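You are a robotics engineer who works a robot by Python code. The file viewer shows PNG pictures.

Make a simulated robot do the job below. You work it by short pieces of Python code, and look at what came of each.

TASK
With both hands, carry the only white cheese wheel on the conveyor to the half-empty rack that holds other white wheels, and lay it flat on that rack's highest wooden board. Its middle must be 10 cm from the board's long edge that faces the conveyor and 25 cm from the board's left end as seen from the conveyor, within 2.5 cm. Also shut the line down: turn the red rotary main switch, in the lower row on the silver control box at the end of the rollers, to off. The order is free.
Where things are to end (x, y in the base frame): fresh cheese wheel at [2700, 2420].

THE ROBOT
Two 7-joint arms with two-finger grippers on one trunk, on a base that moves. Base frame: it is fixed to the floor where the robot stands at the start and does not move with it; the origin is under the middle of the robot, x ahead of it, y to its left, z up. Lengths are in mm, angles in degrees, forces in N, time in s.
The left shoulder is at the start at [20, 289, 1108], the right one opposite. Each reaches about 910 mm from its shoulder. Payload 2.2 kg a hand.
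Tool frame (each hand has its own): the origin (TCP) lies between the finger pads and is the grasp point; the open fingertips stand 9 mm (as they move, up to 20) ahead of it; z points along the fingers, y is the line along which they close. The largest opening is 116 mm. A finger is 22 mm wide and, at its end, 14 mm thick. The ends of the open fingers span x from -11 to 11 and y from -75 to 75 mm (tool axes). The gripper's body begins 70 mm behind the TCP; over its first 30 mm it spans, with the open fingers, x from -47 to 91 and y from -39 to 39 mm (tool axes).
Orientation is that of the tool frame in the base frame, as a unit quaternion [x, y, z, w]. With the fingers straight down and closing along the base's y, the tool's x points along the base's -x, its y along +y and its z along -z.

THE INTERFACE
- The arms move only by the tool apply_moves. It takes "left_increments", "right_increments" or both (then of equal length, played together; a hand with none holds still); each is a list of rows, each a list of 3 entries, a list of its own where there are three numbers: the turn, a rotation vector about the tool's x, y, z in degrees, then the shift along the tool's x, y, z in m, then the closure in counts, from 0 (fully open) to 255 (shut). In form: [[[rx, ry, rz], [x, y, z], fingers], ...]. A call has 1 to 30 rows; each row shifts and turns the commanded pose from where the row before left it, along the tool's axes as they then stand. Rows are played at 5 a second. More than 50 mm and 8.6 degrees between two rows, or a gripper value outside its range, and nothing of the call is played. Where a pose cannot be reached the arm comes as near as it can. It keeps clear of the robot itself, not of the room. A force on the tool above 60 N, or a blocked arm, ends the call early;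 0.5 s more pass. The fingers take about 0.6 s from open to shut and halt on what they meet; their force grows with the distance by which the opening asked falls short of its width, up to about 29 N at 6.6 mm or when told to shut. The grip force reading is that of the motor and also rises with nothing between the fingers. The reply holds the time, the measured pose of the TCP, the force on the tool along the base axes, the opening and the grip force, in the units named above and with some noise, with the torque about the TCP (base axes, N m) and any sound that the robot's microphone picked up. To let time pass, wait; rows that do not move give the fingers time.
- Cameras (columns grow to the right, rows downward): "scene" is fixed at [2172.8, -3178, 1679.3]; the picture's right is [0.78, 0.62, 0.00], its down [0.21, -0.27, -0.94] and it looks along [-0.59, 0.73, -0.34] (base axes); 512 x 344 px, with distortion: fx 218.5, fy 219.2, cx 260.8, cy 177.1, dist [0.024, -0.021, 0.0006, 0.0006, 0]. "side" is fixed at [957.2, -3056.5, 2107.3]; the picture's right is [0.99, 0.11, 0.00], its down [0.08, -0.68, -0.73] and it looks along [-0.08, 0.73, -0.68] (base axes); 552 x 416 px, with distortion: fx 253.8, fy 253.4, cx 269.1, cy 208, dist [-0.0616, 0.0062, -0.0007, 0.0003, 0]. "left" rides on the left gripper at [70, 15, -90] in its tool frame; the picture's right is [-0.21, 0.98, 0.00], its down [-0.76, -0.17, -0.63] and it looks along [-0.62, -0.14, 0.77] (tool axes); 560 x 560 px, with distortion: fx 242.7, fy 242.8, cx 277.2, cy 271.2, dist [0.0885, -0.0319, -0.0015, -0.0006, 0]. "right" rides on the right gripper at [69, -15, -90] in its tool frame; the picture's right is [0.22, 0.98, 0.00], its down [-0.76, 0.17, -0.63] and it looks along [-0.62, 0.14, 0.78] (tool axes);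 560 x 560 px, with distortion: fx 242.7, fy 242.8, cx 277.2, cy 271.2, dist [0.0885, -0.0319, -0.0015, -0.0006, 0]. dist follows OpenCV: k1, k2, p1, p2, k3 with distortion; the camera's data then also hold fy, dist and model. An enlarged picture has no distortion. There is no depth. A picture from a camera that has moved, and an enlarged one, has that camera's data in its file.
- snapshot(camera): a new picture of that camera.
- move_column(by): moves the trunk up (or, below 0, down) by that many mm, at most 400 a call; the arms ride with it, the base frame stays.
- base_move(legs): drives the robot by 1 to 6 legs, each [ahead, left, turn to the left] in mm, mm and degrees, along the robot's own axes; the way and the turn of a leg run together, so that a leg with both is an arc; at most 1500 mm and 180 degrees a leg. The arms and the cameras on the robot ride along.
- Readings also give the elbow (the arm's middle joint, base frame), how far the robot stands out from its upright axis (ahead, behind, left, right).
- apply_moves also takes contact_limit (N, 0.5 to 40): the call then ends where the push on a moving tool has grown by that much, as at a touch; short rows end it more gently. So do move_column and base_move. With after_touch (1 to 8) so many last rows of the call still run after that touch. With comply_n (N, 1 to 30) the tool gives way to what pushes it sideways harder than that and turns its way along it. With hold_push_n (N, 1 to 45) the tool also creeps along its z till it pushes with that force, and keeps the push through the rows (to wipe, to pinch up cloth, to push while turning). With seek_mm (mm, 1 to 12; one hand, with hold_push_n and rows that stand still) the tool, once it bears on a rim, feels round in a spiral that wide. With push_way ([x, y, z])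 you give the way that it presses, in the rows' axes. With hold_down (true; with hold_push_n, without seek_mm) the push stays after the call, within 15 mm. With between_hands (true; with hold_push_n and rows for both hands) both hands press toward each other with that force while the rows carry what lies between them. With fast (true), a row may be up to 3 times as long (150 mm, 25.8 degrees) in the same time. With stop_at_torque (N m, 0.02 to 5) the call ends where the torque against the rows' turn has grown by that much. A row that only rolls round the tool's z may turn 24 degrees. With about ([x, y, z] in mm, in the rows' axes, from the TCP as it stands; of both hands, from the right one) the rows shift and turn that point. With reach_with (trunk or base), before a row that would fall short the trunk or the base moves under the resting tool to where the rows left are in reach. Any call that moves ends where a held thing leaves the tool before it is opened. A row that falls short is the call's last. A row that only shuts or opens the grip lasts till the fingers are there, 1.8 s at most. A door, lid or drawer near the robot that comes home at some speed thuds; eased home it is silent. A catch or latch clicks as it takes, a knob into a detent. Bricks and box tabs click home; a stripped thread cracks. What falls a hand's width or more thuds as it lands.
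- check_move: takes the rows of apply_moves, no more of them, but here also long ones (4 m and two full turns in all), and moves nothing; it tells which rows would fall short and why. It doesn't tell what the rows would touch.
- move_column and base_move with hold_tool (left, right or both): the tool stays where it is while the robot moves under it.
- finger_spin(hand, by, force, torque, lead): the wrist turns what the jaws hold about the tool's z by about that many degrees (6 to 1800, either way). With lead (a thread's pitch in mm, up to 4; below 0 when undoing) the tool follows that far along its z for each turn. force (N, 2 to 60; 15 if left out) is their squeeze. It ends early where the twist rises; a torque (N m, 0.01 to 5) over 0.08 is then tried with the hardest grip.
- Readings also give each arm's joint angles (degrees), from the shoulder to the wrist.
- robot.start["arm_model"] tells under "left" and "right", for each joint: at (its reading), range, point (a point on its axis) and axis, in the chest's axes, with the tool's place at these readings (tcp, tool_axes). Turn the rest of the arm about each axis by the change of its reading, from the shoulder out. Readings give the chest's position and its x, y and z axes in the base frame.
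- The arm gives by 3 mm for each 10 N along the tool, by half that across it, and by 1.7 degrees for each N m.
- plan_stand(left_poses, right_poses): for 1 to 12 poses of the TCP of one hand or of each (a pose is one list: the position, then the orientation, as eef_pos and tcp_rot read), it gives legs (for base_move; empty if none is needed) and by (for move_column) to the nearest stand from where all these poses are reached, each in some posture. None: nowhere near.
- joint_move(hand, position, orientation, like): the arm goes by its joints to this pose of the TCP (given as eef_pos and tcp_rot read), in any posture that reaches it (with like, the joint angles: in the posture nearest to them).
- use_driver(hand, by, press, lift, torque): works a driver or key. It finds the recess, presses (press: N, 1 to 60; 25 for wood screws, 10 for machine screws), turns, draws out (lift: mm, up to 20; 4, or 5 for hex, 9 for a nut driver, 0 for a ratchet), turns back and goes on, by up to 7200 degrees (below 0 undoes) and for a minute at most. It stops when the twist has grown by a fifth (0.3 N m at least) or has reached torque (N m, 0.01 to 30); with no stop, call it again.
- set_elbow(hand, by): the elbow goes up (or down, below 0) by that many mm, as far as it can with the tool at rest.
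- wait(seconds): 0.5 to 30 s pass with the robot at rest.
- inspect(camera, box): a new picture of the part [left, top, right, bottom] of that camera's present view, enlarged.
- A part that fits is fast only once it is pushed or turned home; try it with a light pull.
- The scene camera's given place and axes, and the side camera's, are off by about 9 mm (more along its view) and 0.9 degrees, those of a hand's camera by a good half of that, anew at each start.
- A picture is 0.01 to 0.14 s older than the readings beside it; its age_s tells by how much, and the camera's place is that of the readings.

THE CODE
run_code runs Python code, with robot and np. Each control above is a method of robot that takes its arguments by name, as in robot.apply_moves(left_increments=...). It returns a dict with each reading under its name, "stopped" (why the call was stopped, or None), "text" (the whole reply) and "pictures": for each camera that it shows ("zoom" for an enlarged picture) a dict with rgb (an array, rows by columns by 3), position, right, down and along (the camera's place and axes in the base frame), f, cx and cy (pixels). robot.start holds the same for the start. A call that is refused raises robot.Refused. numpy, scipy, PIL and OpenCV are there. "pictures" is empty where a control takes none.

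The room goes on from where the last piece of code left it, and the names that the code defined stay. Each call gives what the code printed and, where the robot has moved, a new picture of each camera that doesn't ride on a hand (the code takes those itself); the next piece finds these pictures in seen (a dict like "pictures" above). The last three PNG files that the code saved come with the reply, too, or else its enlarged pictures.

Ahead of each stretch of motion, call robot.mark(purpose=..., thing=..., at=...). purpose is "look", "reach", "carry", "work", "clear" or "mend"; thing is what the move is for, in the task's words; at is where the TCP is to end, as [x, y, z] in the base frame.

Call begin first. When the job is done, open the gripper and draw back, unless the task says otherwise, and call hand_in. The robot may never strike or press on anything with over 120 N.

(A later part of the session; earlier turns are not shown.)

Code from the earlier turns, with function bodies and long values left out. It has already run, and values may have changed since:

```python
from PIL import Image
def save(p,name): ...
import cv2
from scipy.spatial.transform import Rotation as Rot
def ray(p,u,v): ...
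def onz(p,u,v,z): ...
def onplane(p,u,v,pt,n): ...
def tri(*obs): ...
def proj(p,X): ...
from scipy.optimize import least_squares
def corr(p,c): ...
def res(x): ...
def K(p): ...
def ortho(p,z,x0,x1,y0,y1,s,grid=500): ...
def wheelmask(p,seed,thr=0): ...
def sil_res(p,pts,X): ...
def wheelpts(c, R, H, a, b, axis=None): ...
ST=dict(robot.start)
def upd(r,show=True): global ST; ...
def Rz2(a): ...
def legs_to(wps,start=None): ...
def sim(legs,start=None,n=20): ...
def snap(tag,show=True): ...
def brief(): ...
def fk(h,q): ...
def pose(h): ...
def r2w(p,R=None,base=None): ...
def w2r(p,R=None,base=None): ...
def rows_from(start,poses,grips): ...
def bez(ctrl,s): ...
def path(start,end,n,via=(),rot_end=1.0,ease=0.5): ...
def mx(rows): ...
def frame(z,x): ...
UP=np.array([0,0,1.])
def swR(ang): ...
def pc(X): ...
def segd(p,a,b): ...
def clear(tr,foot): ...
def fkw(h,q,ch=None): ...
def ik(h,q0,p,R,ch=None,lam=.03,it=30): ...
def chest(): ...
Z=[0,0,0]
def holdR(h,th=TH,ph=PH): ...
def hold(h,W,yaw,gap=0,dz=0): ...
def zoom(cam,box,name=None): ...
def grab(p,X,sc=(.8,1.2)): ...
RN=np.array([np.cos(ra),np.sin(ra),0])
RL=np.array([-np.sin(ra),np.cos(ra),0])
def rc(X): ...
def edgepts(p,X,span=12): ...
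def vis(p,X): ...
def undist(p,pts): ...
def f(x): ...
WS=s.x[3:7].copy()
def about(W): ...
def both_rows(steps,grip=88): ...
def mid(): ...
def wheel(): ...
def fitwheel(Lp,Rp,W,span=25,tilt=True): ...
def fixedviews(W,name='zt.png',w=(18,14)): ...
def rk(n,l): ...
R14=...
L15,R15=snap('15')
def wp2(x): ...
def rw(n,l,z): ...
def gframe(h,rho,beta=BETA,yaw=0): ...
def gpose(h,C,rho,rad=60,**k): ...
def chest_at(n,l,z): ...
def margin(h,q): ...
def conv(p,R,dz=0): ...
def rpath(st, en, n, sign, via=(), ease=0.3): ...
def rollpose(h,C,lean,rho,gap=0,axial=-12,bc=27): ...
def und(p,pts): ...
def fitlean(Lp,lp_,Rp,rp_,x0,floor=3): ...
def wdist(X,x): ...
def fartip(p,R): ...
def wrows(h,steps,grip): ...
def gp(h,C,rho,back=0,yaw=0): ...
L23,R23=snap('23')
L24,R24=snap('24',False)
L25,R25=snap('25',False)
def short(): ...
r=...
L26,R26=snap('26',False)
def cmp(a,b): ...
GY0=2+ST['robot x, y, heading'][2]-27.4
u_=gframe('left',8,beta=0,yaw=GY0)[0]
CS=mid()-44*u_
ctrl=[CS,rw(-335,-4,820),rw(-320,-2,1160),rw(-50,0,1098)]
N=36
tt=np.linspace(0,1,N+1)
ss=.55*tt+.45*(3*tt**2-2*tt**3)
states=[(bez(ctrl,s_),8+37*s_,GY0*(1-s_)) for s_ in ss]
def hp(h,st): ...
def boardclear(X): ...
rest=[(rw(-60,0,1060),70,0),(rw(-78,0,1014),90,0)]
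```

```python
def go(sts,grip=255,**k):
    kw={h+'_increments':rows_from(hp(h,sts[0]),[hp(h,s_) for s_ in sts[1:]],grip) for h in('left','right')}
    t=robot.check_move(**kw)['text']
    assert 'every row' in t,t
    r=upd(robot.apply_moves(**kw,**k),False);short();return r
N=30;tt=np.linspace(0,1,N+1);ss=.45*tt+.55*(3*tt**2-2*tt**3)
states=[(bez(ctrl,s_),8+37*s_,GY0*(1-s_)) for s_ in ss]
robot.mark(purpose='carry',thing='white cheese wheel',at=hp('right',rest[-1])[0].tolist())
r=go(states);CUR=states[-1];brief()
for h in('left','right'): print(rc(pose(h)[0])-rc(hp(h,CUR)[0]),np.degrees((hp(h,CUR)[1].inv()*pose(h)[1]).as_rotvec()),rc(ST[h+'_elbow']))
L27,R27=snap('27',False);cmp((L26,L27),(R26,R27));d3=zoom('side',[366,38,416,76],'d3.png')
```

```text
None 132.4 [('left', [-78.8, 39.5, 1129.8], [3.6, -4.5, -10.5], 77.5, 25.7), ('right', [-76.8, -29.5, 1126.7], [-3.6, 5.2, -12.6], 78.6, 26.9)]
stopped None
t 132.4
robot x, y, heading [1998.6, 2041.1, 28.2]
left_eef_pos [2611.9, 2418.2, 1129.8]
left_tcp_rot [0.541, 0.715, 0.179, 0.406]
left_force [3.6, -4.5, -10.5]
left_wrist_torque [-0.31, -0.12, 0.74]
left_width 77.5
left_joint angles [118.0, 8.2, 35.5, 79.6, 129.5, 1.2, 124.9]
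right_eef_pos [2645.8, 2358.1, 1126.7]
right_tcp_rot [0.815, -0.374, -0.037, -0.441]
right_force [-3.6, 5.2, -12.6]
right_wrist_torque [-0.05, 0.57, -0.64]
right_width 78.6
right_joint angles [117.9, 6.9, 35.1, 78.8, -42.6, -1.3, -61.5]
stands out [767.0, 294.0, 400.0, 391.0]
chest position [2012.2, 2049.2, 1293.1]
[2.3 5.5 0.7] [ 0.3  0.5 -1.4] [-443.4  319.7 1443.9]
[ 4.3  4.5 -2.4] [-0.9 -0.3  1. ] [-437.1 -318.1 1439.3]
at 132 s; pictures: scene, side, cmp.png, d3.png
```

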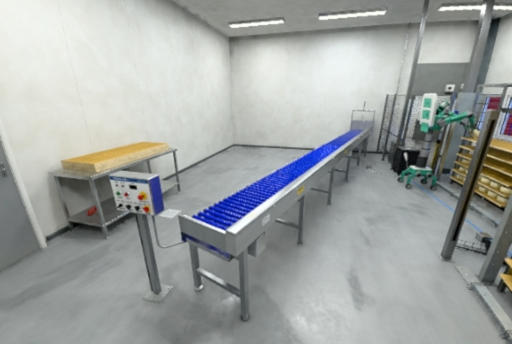

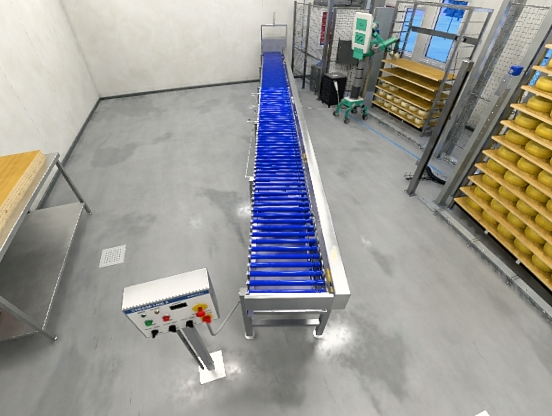

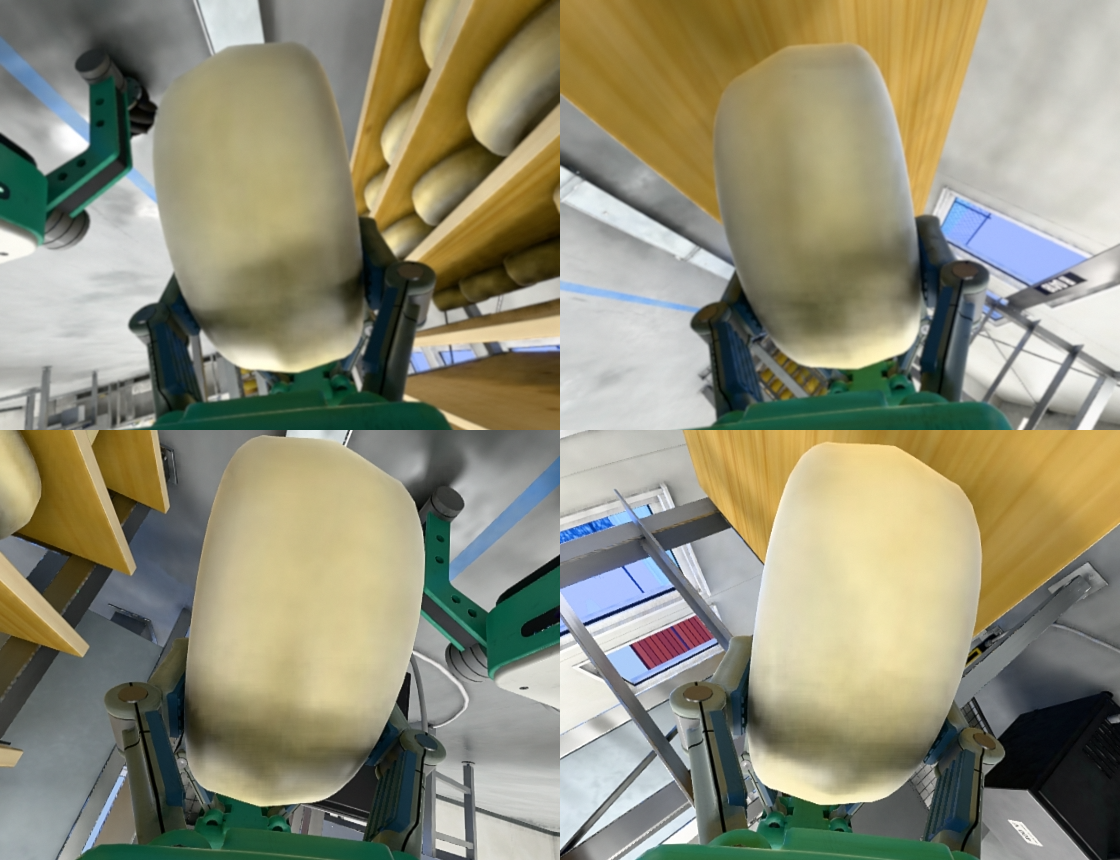

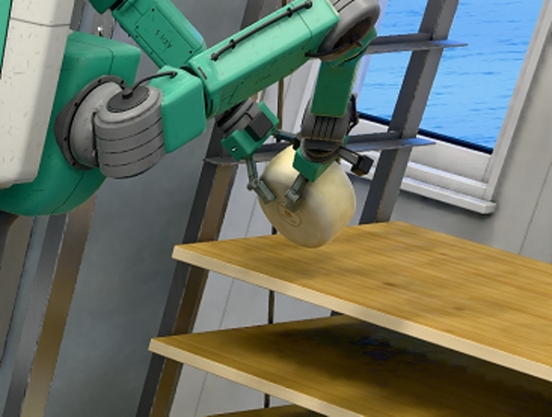

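```python
from scipy.ndimage import map_coordinates as mc
def refine(p,a,b,span=5,n=15,sig=lambda im:im[...,0]-im[...,2]):
    a=np.array(a,float);b=np.array(b,float);e=(b-a)/np.linalg.norm(b-a);nn=np.array([-e[1],e[0]]);S_=cv2.GaussianBlur(sig(p['rgb'].astype('f4')),(0,0),.7);out=[]
    for s_ in np.linspace(0,1,n):
        t=np.arange(-span,span,.1);q=a+(b-a)*s_+t[:,None]*nn;g=np.abs(np.gradient(mc(S_,[q[:,1],q[:,0]],order=3,mode='nearest')));out.append(q[g.argmax()])
    return np.array(out)
for nm,p_,a,b,sp in(('L27',L27,(8,102),(148,213),5),('R27',R27,(552,83),(430,196),5),('R14',R14,(338,258),(270,395),2),('L15',L15,(129,5),(180,240),3),('R15',R15,(465,5),(262,395),3)):
    e=refine(p_,a,b,sp,n=2 if nm[1]=='1' else 9)
    print(nm,[(z,np.round([rc(onz(K(p_),*uv,z))[0] for uv in e[[0,-1]]],1).tolist()) for z in(965,970,975,980)])
print('left end',[(z,rc(onz(K(R27),132,42,z)),rc(onz(K(R27),202,130,z))) for z in(970,975)])
x,fu=fitlean(L27,[(290,43),(225,46),(168,87),(155,130),(155,185),(168,250),(187,312),(225,353),(295,370),(335,358),(358,330),(359,265),(349,180),(333,110),(315,60)],R27,[(268,12),(245,30),(217,85),(198,165),(190,250),(189,315),(210,352),(280,375),(330,366),(362,335),(392,265),(412,190),(422,110),(408,62),(335,17)],[-48,5,1098,135,0],floor=1e6);print(x,fu)
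print('from hands',rc(mid()-44*gframe('left',45,beta=0)[0]))
g1=zoom('left',[110,220,260,370],'g1.png');g2=zoom('right',[320,220,470,370],'g2.png');g3=zoom('scene',[455,122,483,146],'g3.png')
```

```text
L27 [(965, [-97.4, -97.8]), (970, [-97.4, -97.8]), (975, [-97.5, -97.8]), (980, [-97.5, -97.8])]
R27 [(965, [-89.1, -97.1]), (970, [-89.2, -97.0]), (975, [-89.3, -96.9]), (980, [-89.4, -96.8])]
R14 [(965, [-90.0, -91.5]), (970, [-94.4, -95.8]), (975, [-98.7, -100.1]), (980, [-103.1, -104.4])]
L15 [(965, [-87.3, -86.1]), (970, [-92.1, -90.9]), (975, [-96.9, -95.7]), (980, [-101.7, -100.6])]
R15 [(965, [-90.4, -93.2]), (970, [-94.7, -97.4]), (975, [-98.9, -101.6]), (980, [-103.1, -105.8])]
left end [(970, array([471.8, 238.9, 970. ]), array([258.4, 250.9, 970. ])), (975, array([457.4, 229.4, 975. ]), array([249.5, 241.1, 975. ]))]
[ -52.5    6.3 1090.   130.9   -1.8] [ -9.3 -10.2 -19.4 -28.4 -25.9 -21.2 -10.3  -8.1   5.4   5.5  -2.3  -4.1  -1.5  -1.1  -1.    0.1  -3.8  -1.8  -0.4  -2.4  -0.7  -0.4   2.2  -4.1
 -11.7 -21.5 -24.6 -19.   -8.8  -1.4   0. ]
from hands [ -46.7    5.  1097.1]
at 132 s; pictures: g1.png, g2.png, g3.png
```

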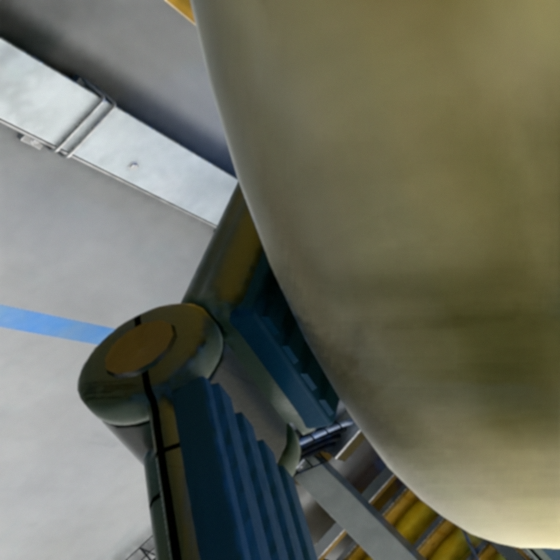

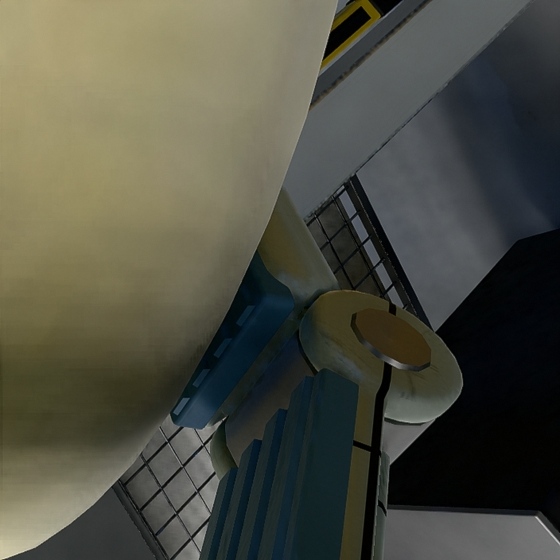

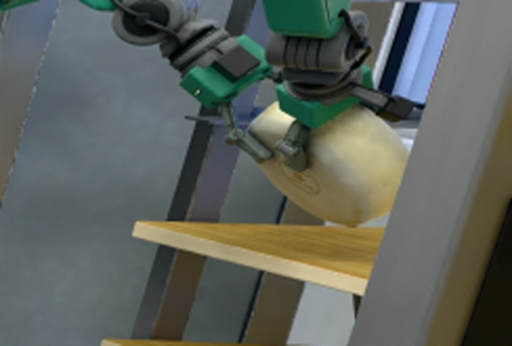

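```python
def wp3(x):
    ax=np.cos(np.radians(x[3]))*UP+np.sin(np.radians(x[3]))*(-RN);ax=ax+np.radians(x[4])*RL;ax/=np.linalg.norm(ax)
    if ax[2]<0: ax=-ax
    v=np.cross(UP,ax);v=v/(np.linalg.norm(v)+1e-12)*np.arccos(ax[2])
    return Rot.from_rotvec(v).apply(wheelpts(np.zeros(3),*WS)*[x[6],x[6],x[5]])+rw(*x[:3])
def fit3(Lp,lp_,Rp,rp_,x0):
    a=und(Lp,lp_);b=und(Rp,rp_)
    s=least_squares(lambda x:np.r_[sil_res(*a,wp3(x)),sil_res(*b,wp3(x))],x0,loss='soft_l1',x_scale=[1,1,1,1,1,.01,.01]);return np.round(s.x,3).tolist(),np.round(s.fun,1)
print(fit3(L27,[(290,43),(225,46),(168,87),(155,130),(155,185),(168,250),(187,312),(225,353),(295,370),(335,358),(358,330),(359,265),(349,180),(333,110),(315,60)],R27,[(268,12),(245,30),(217,85),(198,165),(190,250),(189,315),(210,352),(280,375),(330,366),(362,335),(392,265),(412,190),(422,110),(408,62),(335,17)],[-48,5,1098,135,0,.9,1]))
for h in('left','right'):
    p,R=hp(h,(rw(0,0,0),90,0));print(h,[rc(p+R.apply([11,y,z])) for y in(-45,45) for z in(15,20)])
```

```text
([-50.669, 4.569, 1095.341, 132.601, -1.029, 0.879, 0.989], array([-1.2,  1.4, -1.3, -2.3, -0. ,  1.6,  7.1,  0.3,  2. ,  1. , -1.8, -0.8,  0.9,  0.3,  1.2,  0.3, -4.9, -1.7,  1.4,  0.3,  0.8, -4.9, -0.8,
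       -0.4,  0.3, -3.5, -3.6,  1.2,  1.9, -0.1]))
left [array([-25.5,  35.4, -45. ]), array([-21.2,  32.7, -45. ]), array([-25.5,  35.4,  45. ]), array([-21.2,  32.7,  45. ])]
right [array([-25.5, -35.4,  45. ]), array([-21.2, -32.7,  45. ]), array([-25.5, -35.4, -45. ]), array([-21.2, -32.7, -45. ])]
at 132 s; pictures: none, as the robot has not moved
```

```python
def hh(rho): a=np.radians(min(rho,90));return 70.7*np.cos(a)+25.2*np.sin(a)+16.75
N=14;tt=np.linspace(0,1,N+1);ss=.45*tt+.55*(3*tt**2-2*tt**3)
c0=1098-974-hh(45)
sts=[(rw(-50-30*s_**1.5,-5*s_,974+hh(45+46*s_)+c0+(13-c0)*min(1,1.3*s_)),45+46*s_,0) for s_ in ss]
r=go(sts);CUR=sts[-1]
for h in('left','right'): print(rc(pose(h)[0])-rc(hp(h,CUR)[0]),np.degrees((hp(h,CUR)[1].inv()*pose(h)[1]).as_rotvec()),ST[h+'_joint angles'],'tip',[rc(pose(h)[0]+pose(h)[1].apply([11,y,17])) for y in(-45,45)])
L28,R28=snap('28');g3=zoom('scene',[455,125,483,149],'g3.png')
```

```text
None 135.5 [('left', [-125.1, 34.3, 1028.3], [2.2, -2.2, -10.1], 77.5, 26.4), ('right', [-121.8, -37.1, 1026.4], [-2.1, 3.4, -12.5], 78.9, 26.4)]
[-1.1  5.3  0.1] [ 0.6  0.3 -1.1] [101.1, -3.7, 18.9, 86.7, 154.4, -69.7, 80.6] tip [array([-105. ,   34.3,  983.3]), array([-104.8,   35.2, 1073.3])]
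[ 2.2  1.9 -1.8] [-1.6 -0.5  1.6] [103.3, -9.7, 11.7, 87.0, -20.5, 71.3, -92.1] tip [array([-100.7,  -37.6, 1071. ]), array([-102.5,  -36.8,  981. ])]
at 136 s; pictures: scene, side, L28.png, R28.png, g3.png
```

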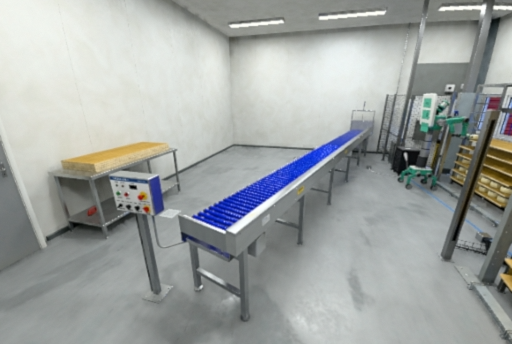

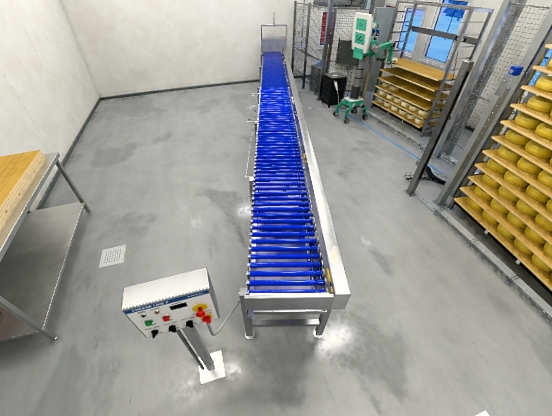

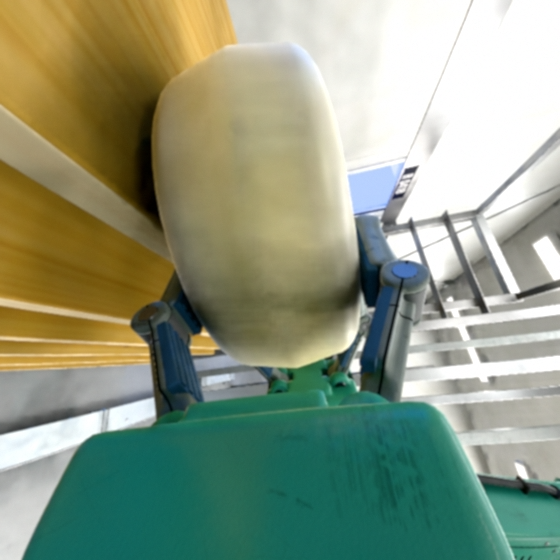

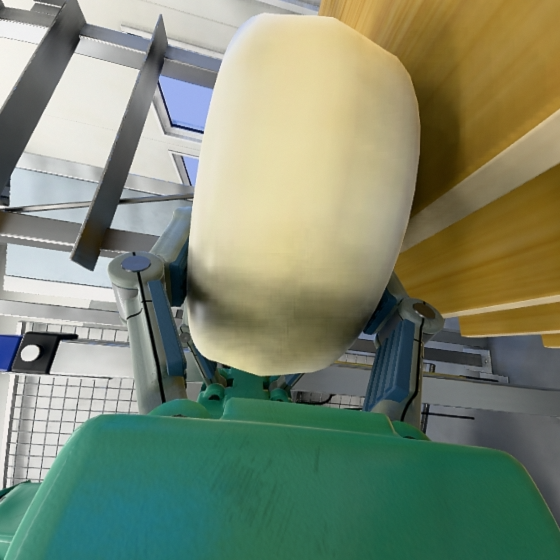

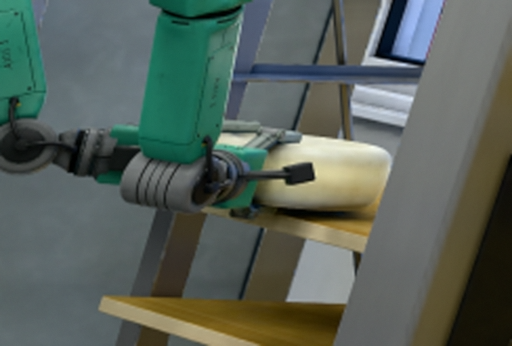

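```python
for nm,p_,a,b in(('L28',L28,(8,110),(150,221)),('R28',R28,(552,114),(425,211))):
    e=refine(p_,a,b,5,n=3,sig=lambda im:im[...,2]);print(nm,[(z,np.round([rc(onz(K(p_),*uv,z))[0] for uv in e],1).tolist()) for z in(968,971,974,977)])
print(fit3(L28,[(290,42),(228,45),(168,84),(152,125),(153,185),(168,250),(190,310),(228,354),(295,367),(335,355),(358,325),(359,265),(349,180),(333,110),(315,60)],R28,[(266,14),(242,30),(215,85),(197,165),(189,250),(187,315),(206,352),(278,375),(328,366),(360,335),(392,270),(413,195),(421,120),(408,66),(335,18)],[-80,0,1024,178,0,.9,1]))
```

```text
L28 [(968, [-90.8, -90.6, -91.1]), (971, [-93.8, -93.6, -94.1]), (974, [-96.8, -96.7, -97.1]), (977, [-99.8, -99.7, -100.1])]
R28 [(968, [-88.3, -88.2, -88.2]), (971, [-91.1, -91.0, -91.0]), (974, [-93.8, -93.7, -93.7]), (977, [-96.6, -96.5, -96.5])]
([-77.714, -1.604, 1025.347, 178.132, -1.059, 0.895, 0.994], array([-1.5,  0.1, -1.2, -0.6,  0.8,  1.5,  4.7,  1.5,  2.5,  1.6, -2.5, -1. ,  1.2,  1. ,  1.5,  0.2, -3.3, -1.6,  0.6, -0. ,  2.2, -2.4, -0.4,
       -1.4, -1.5, -1.8, -1.4,  0.4,  1.1,  1. ]))
at 136 s; pictures: none, as the robot has not moved
```

```python
steps=[1.5*RN-3*UP,1.5*RN-4*UP,-3*UP]+[-1.5*UP]*8
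r=upd(robot.apply_moves(left_increments=wrows('left',steps,255),right_increments=wrows('right',steps,255),contact_limit=10),False);short()
for h in('left','right'): print(ST[h+'_wrist_torque'],np.degrees((hp(h,CUR)[1].inv()*pose(h)[1]).as_rotvec()),'tip',[rc(pose(h)[0]+pose(h)[1].apply([11,y,17])) for y in(-45,45)])
L29,R29=snap('29');g3=zoom('scene',[455,125,483,149],'g3.png')
```

```text
stopped in row 10 (right hand): the force on the tool changed by as much as was asked; the commanded pose now lies on the row's line, as far along as the tool got 138.1 [('left', [-121.6, 32.9, 1015.5], [1.5, -2.5, -3.8], 78.8, 27.3), ('right', [-118.5, -37.2, 1014.2], [-2.4, 2.0, -10.0], 78.9, 26.5)]
[-0.12, -0.04, -0.26] [-0.1  0.6 -0.5] tip [array([-100.7,   33. ,  970.8]), array([-102. ,   33.9, 1060.8])]
[0.0, 0.03, 0.23] [-0.6 -0.5  0.5] tip [array([ -98.5,  -37.5, 1059.3]), array([-98.1, -37.3, 969.3])]
at 138 s; pictures: scene, side, L29.png, R29.png, g3.png
```

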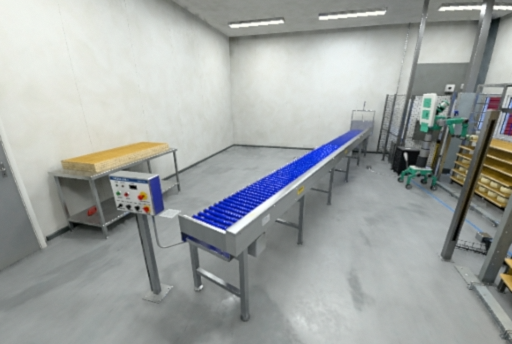

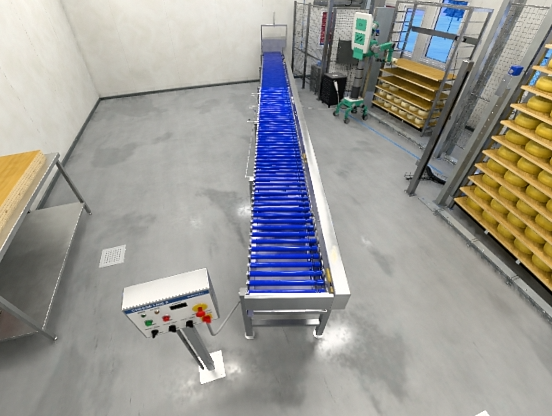

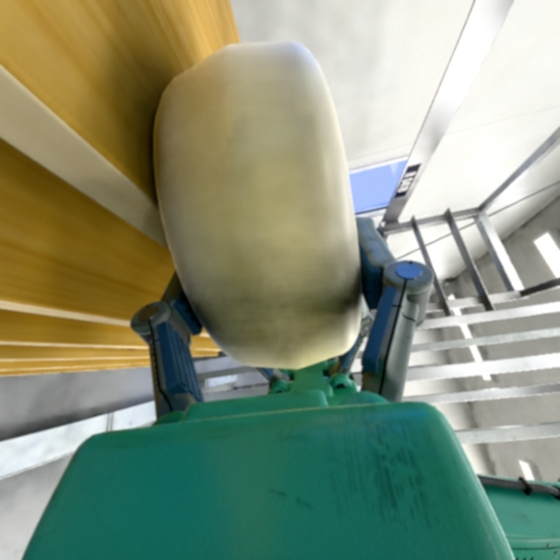

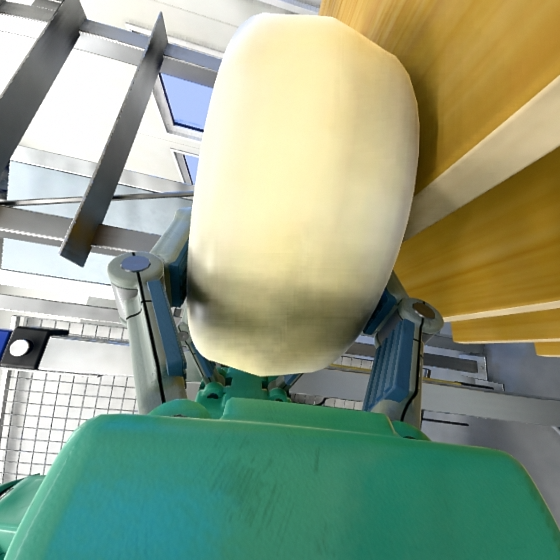

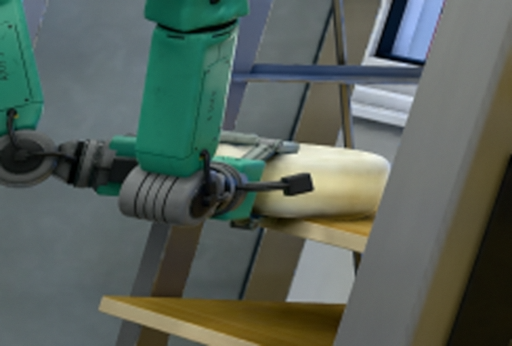

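```python
kw={}
for h,dz in(('left',1),('right',1.8)):
    kw[h+'_increments']=wrows(h,[-dz*UP],255)+[[Z,Z,66],[Z,Z,40],[Z,Z,10]]
r=upd(robot.apply_moves(**kw),False);short()
L30,R30=snap('30');g3=zoom('scene',[455,125,483,149],'g3.png')
```

```text
None 140.5 [('left', [-123.8, 33.7, 1013.3], [-0.2, 0.2, -0.5], 109.5, 0.2), ('right', [-119.2, -38.8, 1013.0], [-0.2, -0.4, -0.4], 109.9, 0.0)]
at 141 s; pictures: scene, side, L30.png, R30.png, g3.png
```

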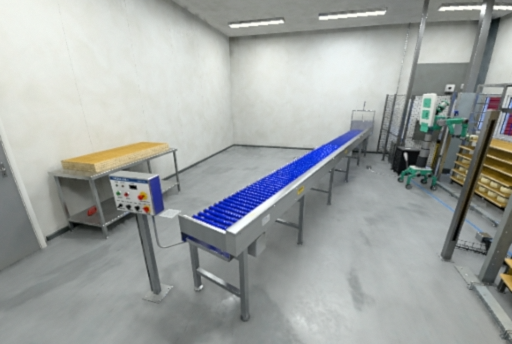

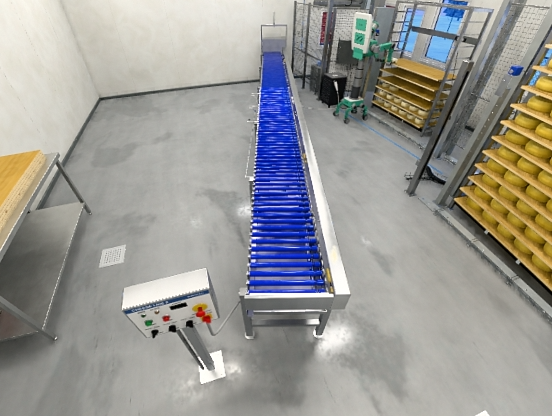

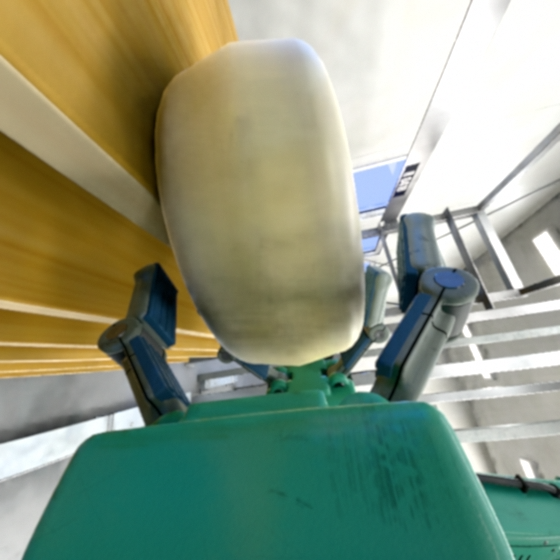

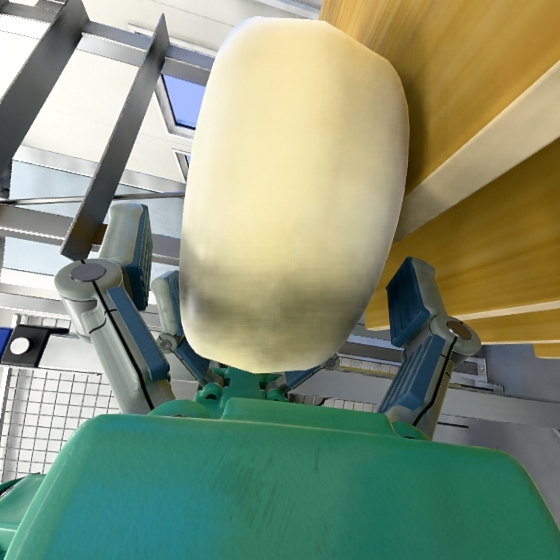

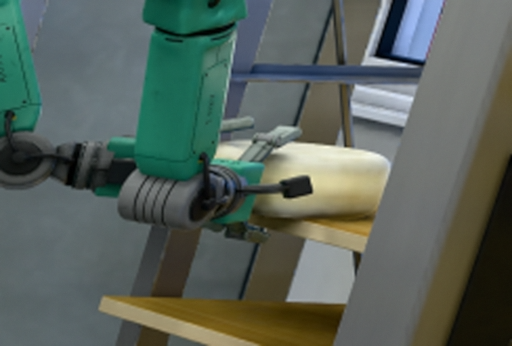

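```python
rows=[[Z,[0,0,-d/1000],g] for d,g in zip((7,14,17,15,9,4,0),(10,10,10,10,90,200,225))]
r=upd(robot.apply_moves(left_increments=rows,right_increments=rows),False);short()
L31,R31=snap('31');g3=zoom('scene',[455,125,483,149],'g3.png')
```

```text
None 143.3 [('left', [-179.2, 68.9, 1012.5], [-0.8, 0.5, 0.7], 11.9, 0.0), ('right', [-174.9, -72.8, 1010.7], [0.1, -0.1, -0.9], 11.8, 0.1)]
at 143 s; pictures: scene, side, L31.png, R31.png, g3.png
```

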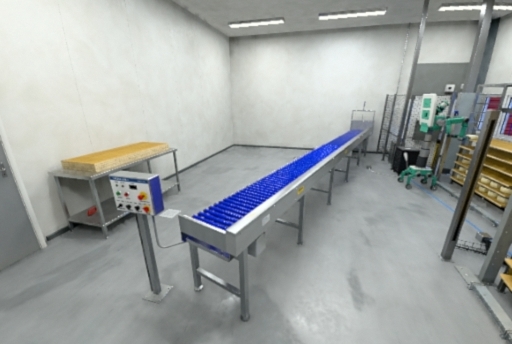

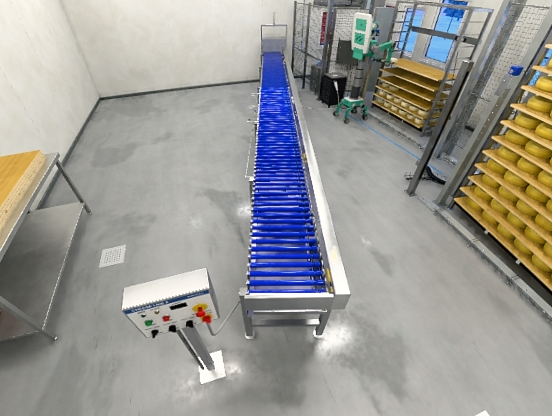

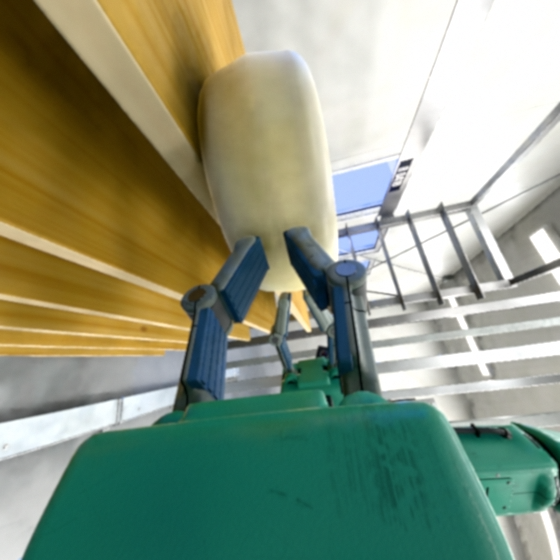

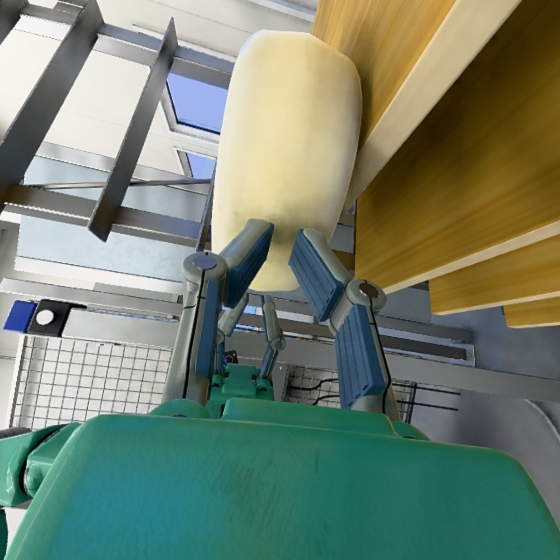

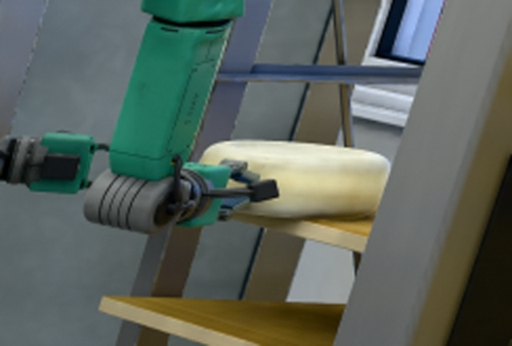

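```python
print(fit3(L31,[(286,50),(246,53),(206,78),(198,110),(203,165),(217,215),(280,291),(338,245),(333,180),(321,110),(305,62)],R31,[(266,30),(247,40),(232,80),(219,145),(212,210),(211,245),(280,291),(334,230),(352,175),(362,105),(353,62),(308,33)],[-76,0,1012,179,0,.9,1]))
kw={};N=14
for h in('left','right'):
    sg=1 if h=='left' else -1;p,R=pose(h);en=rw(-87.5,-2+sg*62,1011)
    ps=path((p,R),(en,R),N,via=[rw(-168,-2+sg*62,1011),rw(-140,-2+sg*62,1011)],ease=.6)
    kw[h+'_increments']=rows_from((p,R),ps,225)
robot.mark(purpose='work',thing='white cheese wheel',at=en.tolist())
r=upd(robot.apply_moves(**kw),False);short()
L32,R32=snap('32');g3=zoom('scene',[455,125,483,149],'g3.png')
```

```text
([-76.649, -0.236, 1013.766, 179.483, -0.347, 0.901, 0.994], array([-0.7,  0.5,  0.3, -1.1,  0.4,  0.3, -0.2, -1.2, -0.1,  0.2,  0.1, -0.2, -0.1, -0.8,  0.2,  0.6,  1. , -0. , -0.2,  0.6, -0.4, -0.3,  0.7]))
None 146.5 [('left', [-89.4, 61.1, 1010.9], [-4.5, 0.8, -0.4], 12.2, 0.0), ('right', [-90.5, -66.8, 1011.5], [-2.4, -3.6, 0.4], 11.8, 0.1)]
at 146 s; pictures: scene, side, L32.png, R32.png, g3.png
```

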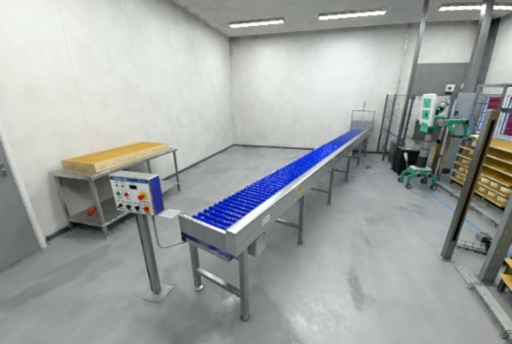

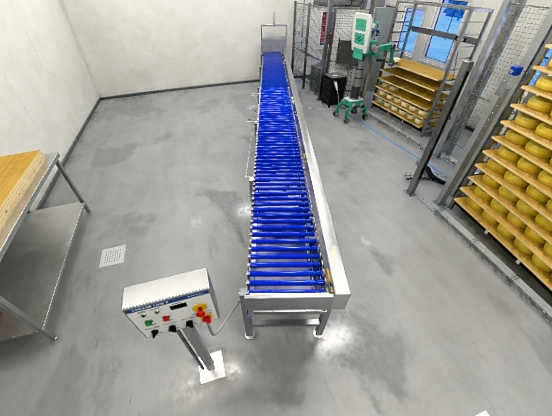

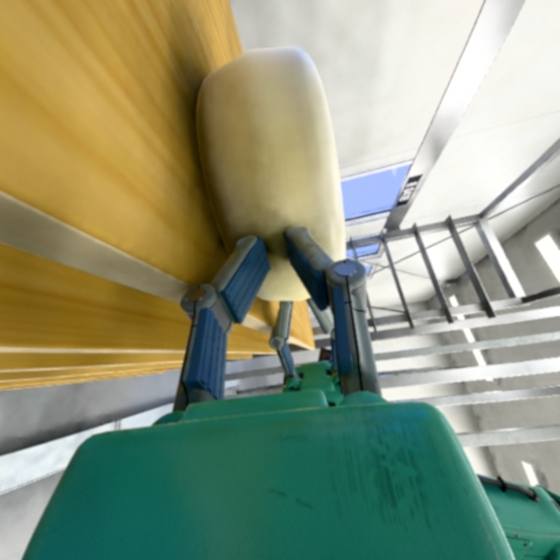

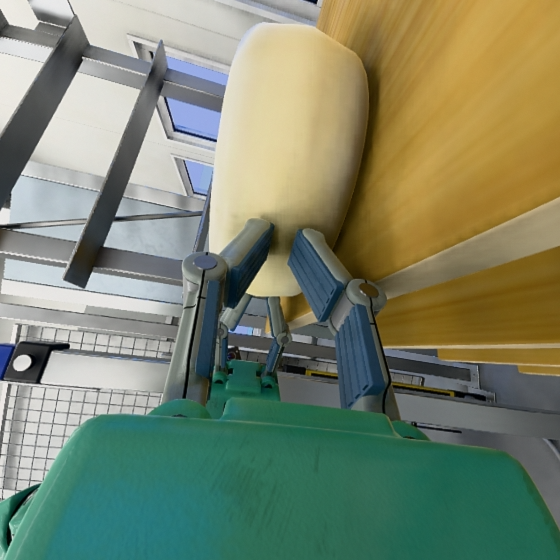

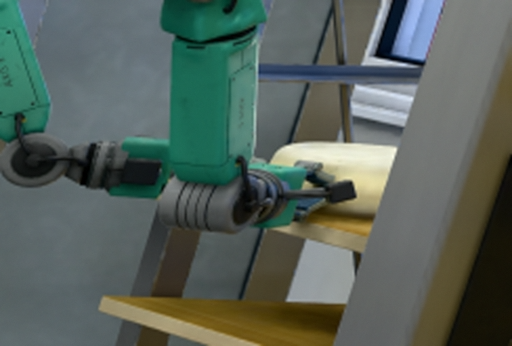

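```python
x,fu=fit3(L32,[(292,46),(248,50),(205,78),(196,112),(201,165),(215,220),(280,301),(345,250),(339,180),(327,105),(310,58)],R32,[(266,22),(247,33),(230,72),(217,140),(210,210),(208,245),(280,297),(338,238),(358,175),(369,105),(360,58),(315,27)],[0,0,1012,179,0,.9,1]);print(x,fu,rw(*x[:3]))
if abs(x[0]-2)<8 and abs(x[1]+2)<8:
    kw={}
    for h in('left','right'):
        sg=1 if h=='left' else -1;p,R=pose(h);en=rw(-225,-10+sg*125,1095)
        ps=path((p,R),(en,R),10,via=[p-R.apply([0,0,80])+10*UP],ease=.6)
        kw[h+'_increments']=rows_from((p,R),ps,[225,225,225,200,150,100,50,0,0,0])
        q=np.array(ST[h+'_joint angles'])
        for pp in ps: q=ik(h,q,*pp)
        print(rc(fkw(h,q)[0][[3,5]]))
    t=robot.check_move(**kw)['text'];print(t)
    if 'every row' in t:
        robot.mark(purpose='clear',thing='white cheese wheel',at=en.tolist())
        r=upd(robot.apply_moves(**kw),False);short()
        L33,R33=snap('33');d3=zoom('side',[364,45,444,125],'d3.png')
```

```text
[2.004, -2.592, 1013.291, 179.805, -0.638, 0.903, 0.999] [-0.2  0.6 -0.  -0.7 -0.2  0.4 -0.2 -1.4 -1.   0.4  0.   0.1 -1.  -0.2  0.4  0.7  2.1 -0.1  0.3  0.2  0.1 -0.4  0.4] [2703.  2418.6 1013.3]
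[[-433.2  337.3 1407.3]
 [-402.2  223.2 1091.3]]
[[-429.5 -276.5 1428. ]
 [-400.4 -245.9 1093.1]]
every row is in reach
None 148.9 [('left', [-223.9, 114.9, 1093.8], [0.1, 0.5, -0.5], 114.7, 0.1), ('right', [-222.2, -134.6, 1095.9], [0.8, -0.5, -0.4], 114.5, 0.1)]
at 149 s; pictures: scene, side, L33.png, R33.png, d3.png
```

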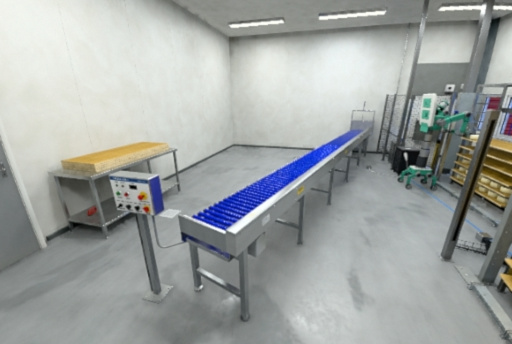

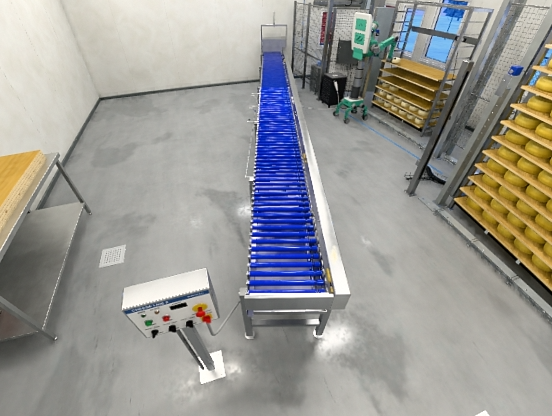

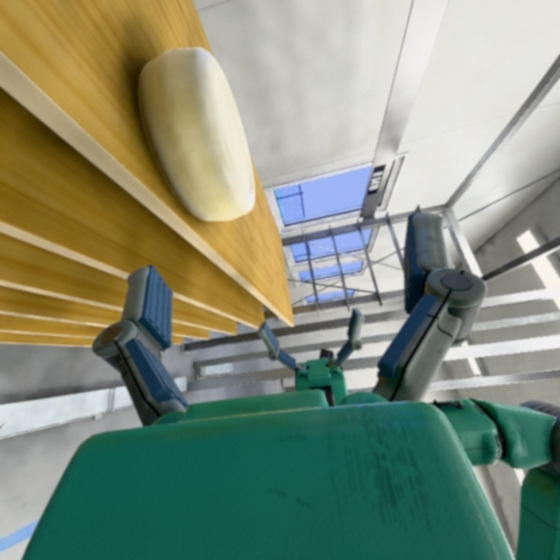

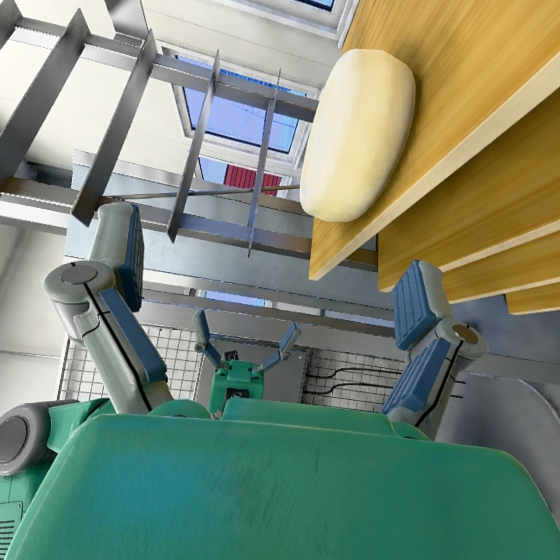

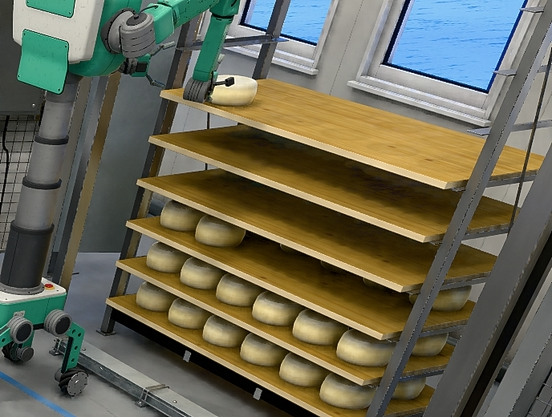

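```python
x,fu=fit3(L33,[(198,47),(170,49),(143,68),(138,100),(146,145),(168,190),(200,219),(228,221),(253,206),(252,165),(238,110),(215,60)],R33,[(352,50),(335,68),(315,115),(303,165),(301,203),(320,219),(350,221),(378,195),(402,150),(415,100),(410,70),(383,51)],[0,0,1012,179,0,.9,1]);print(x,np.abs(fu).max(),rw(*x[:3]))
c=rc(onz(K(R33),309,278,975));c2,e=tri((K(R33),309,278),(K(g3),103,297)) if False else (None,None)
f0=rc(onz(K(R33),558,50,975));f1_=rc(onz(K(L33),2,53,975))
print('corner',c,'front edge',f0,f1_)
print('from front edge',x[0]-np.mean([c[0],f0[0],f1_[0]]),'from left end',c[1]-x[1])
zoom('scene',[108,170,166,220],'zi.png');zoom('scene',[455,125,490,175],'g3.png');zoom('right',[270,30,450,240],'g2.png')
```

```text
[-0.311, -1.909, 1013.419, 180.502, -0.527, 0.891, 0.996] 2.4 [2700.6 2418.2 1013.4]
corner [-94.8 245.3 975. ] front edge [ -97.1 -174.9  975. ] [-97.9 165.1 975. ]
from front edge 96.3078410120245 from left end 247.2573312192039
at 149 s; pictures: zi.png, g3.png, g2.png
```

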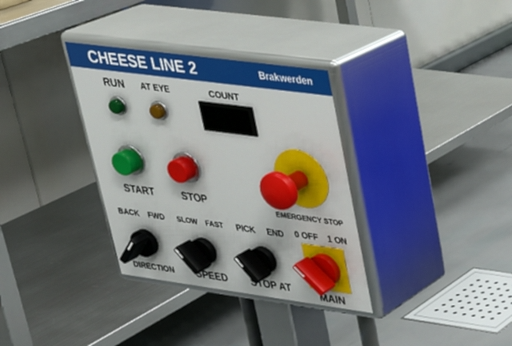

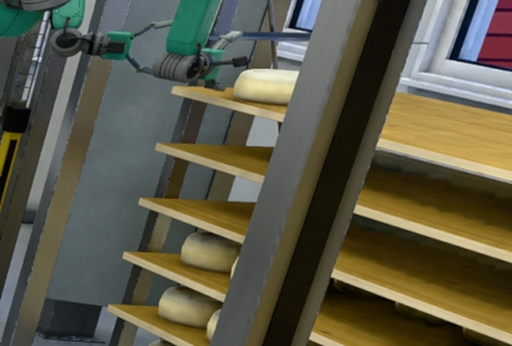

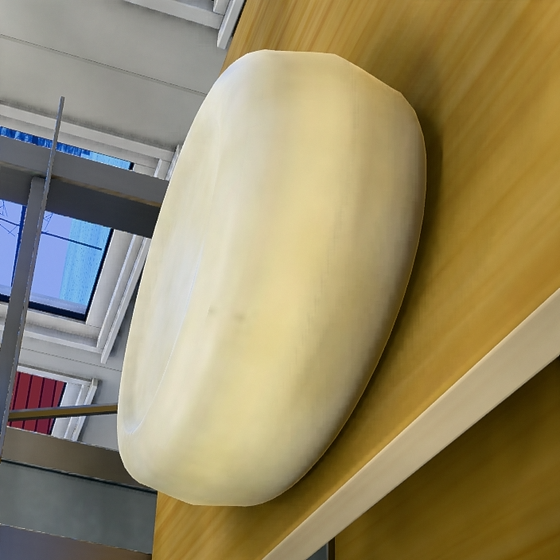

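Request:
hand_in()

```text
Handed in.
```

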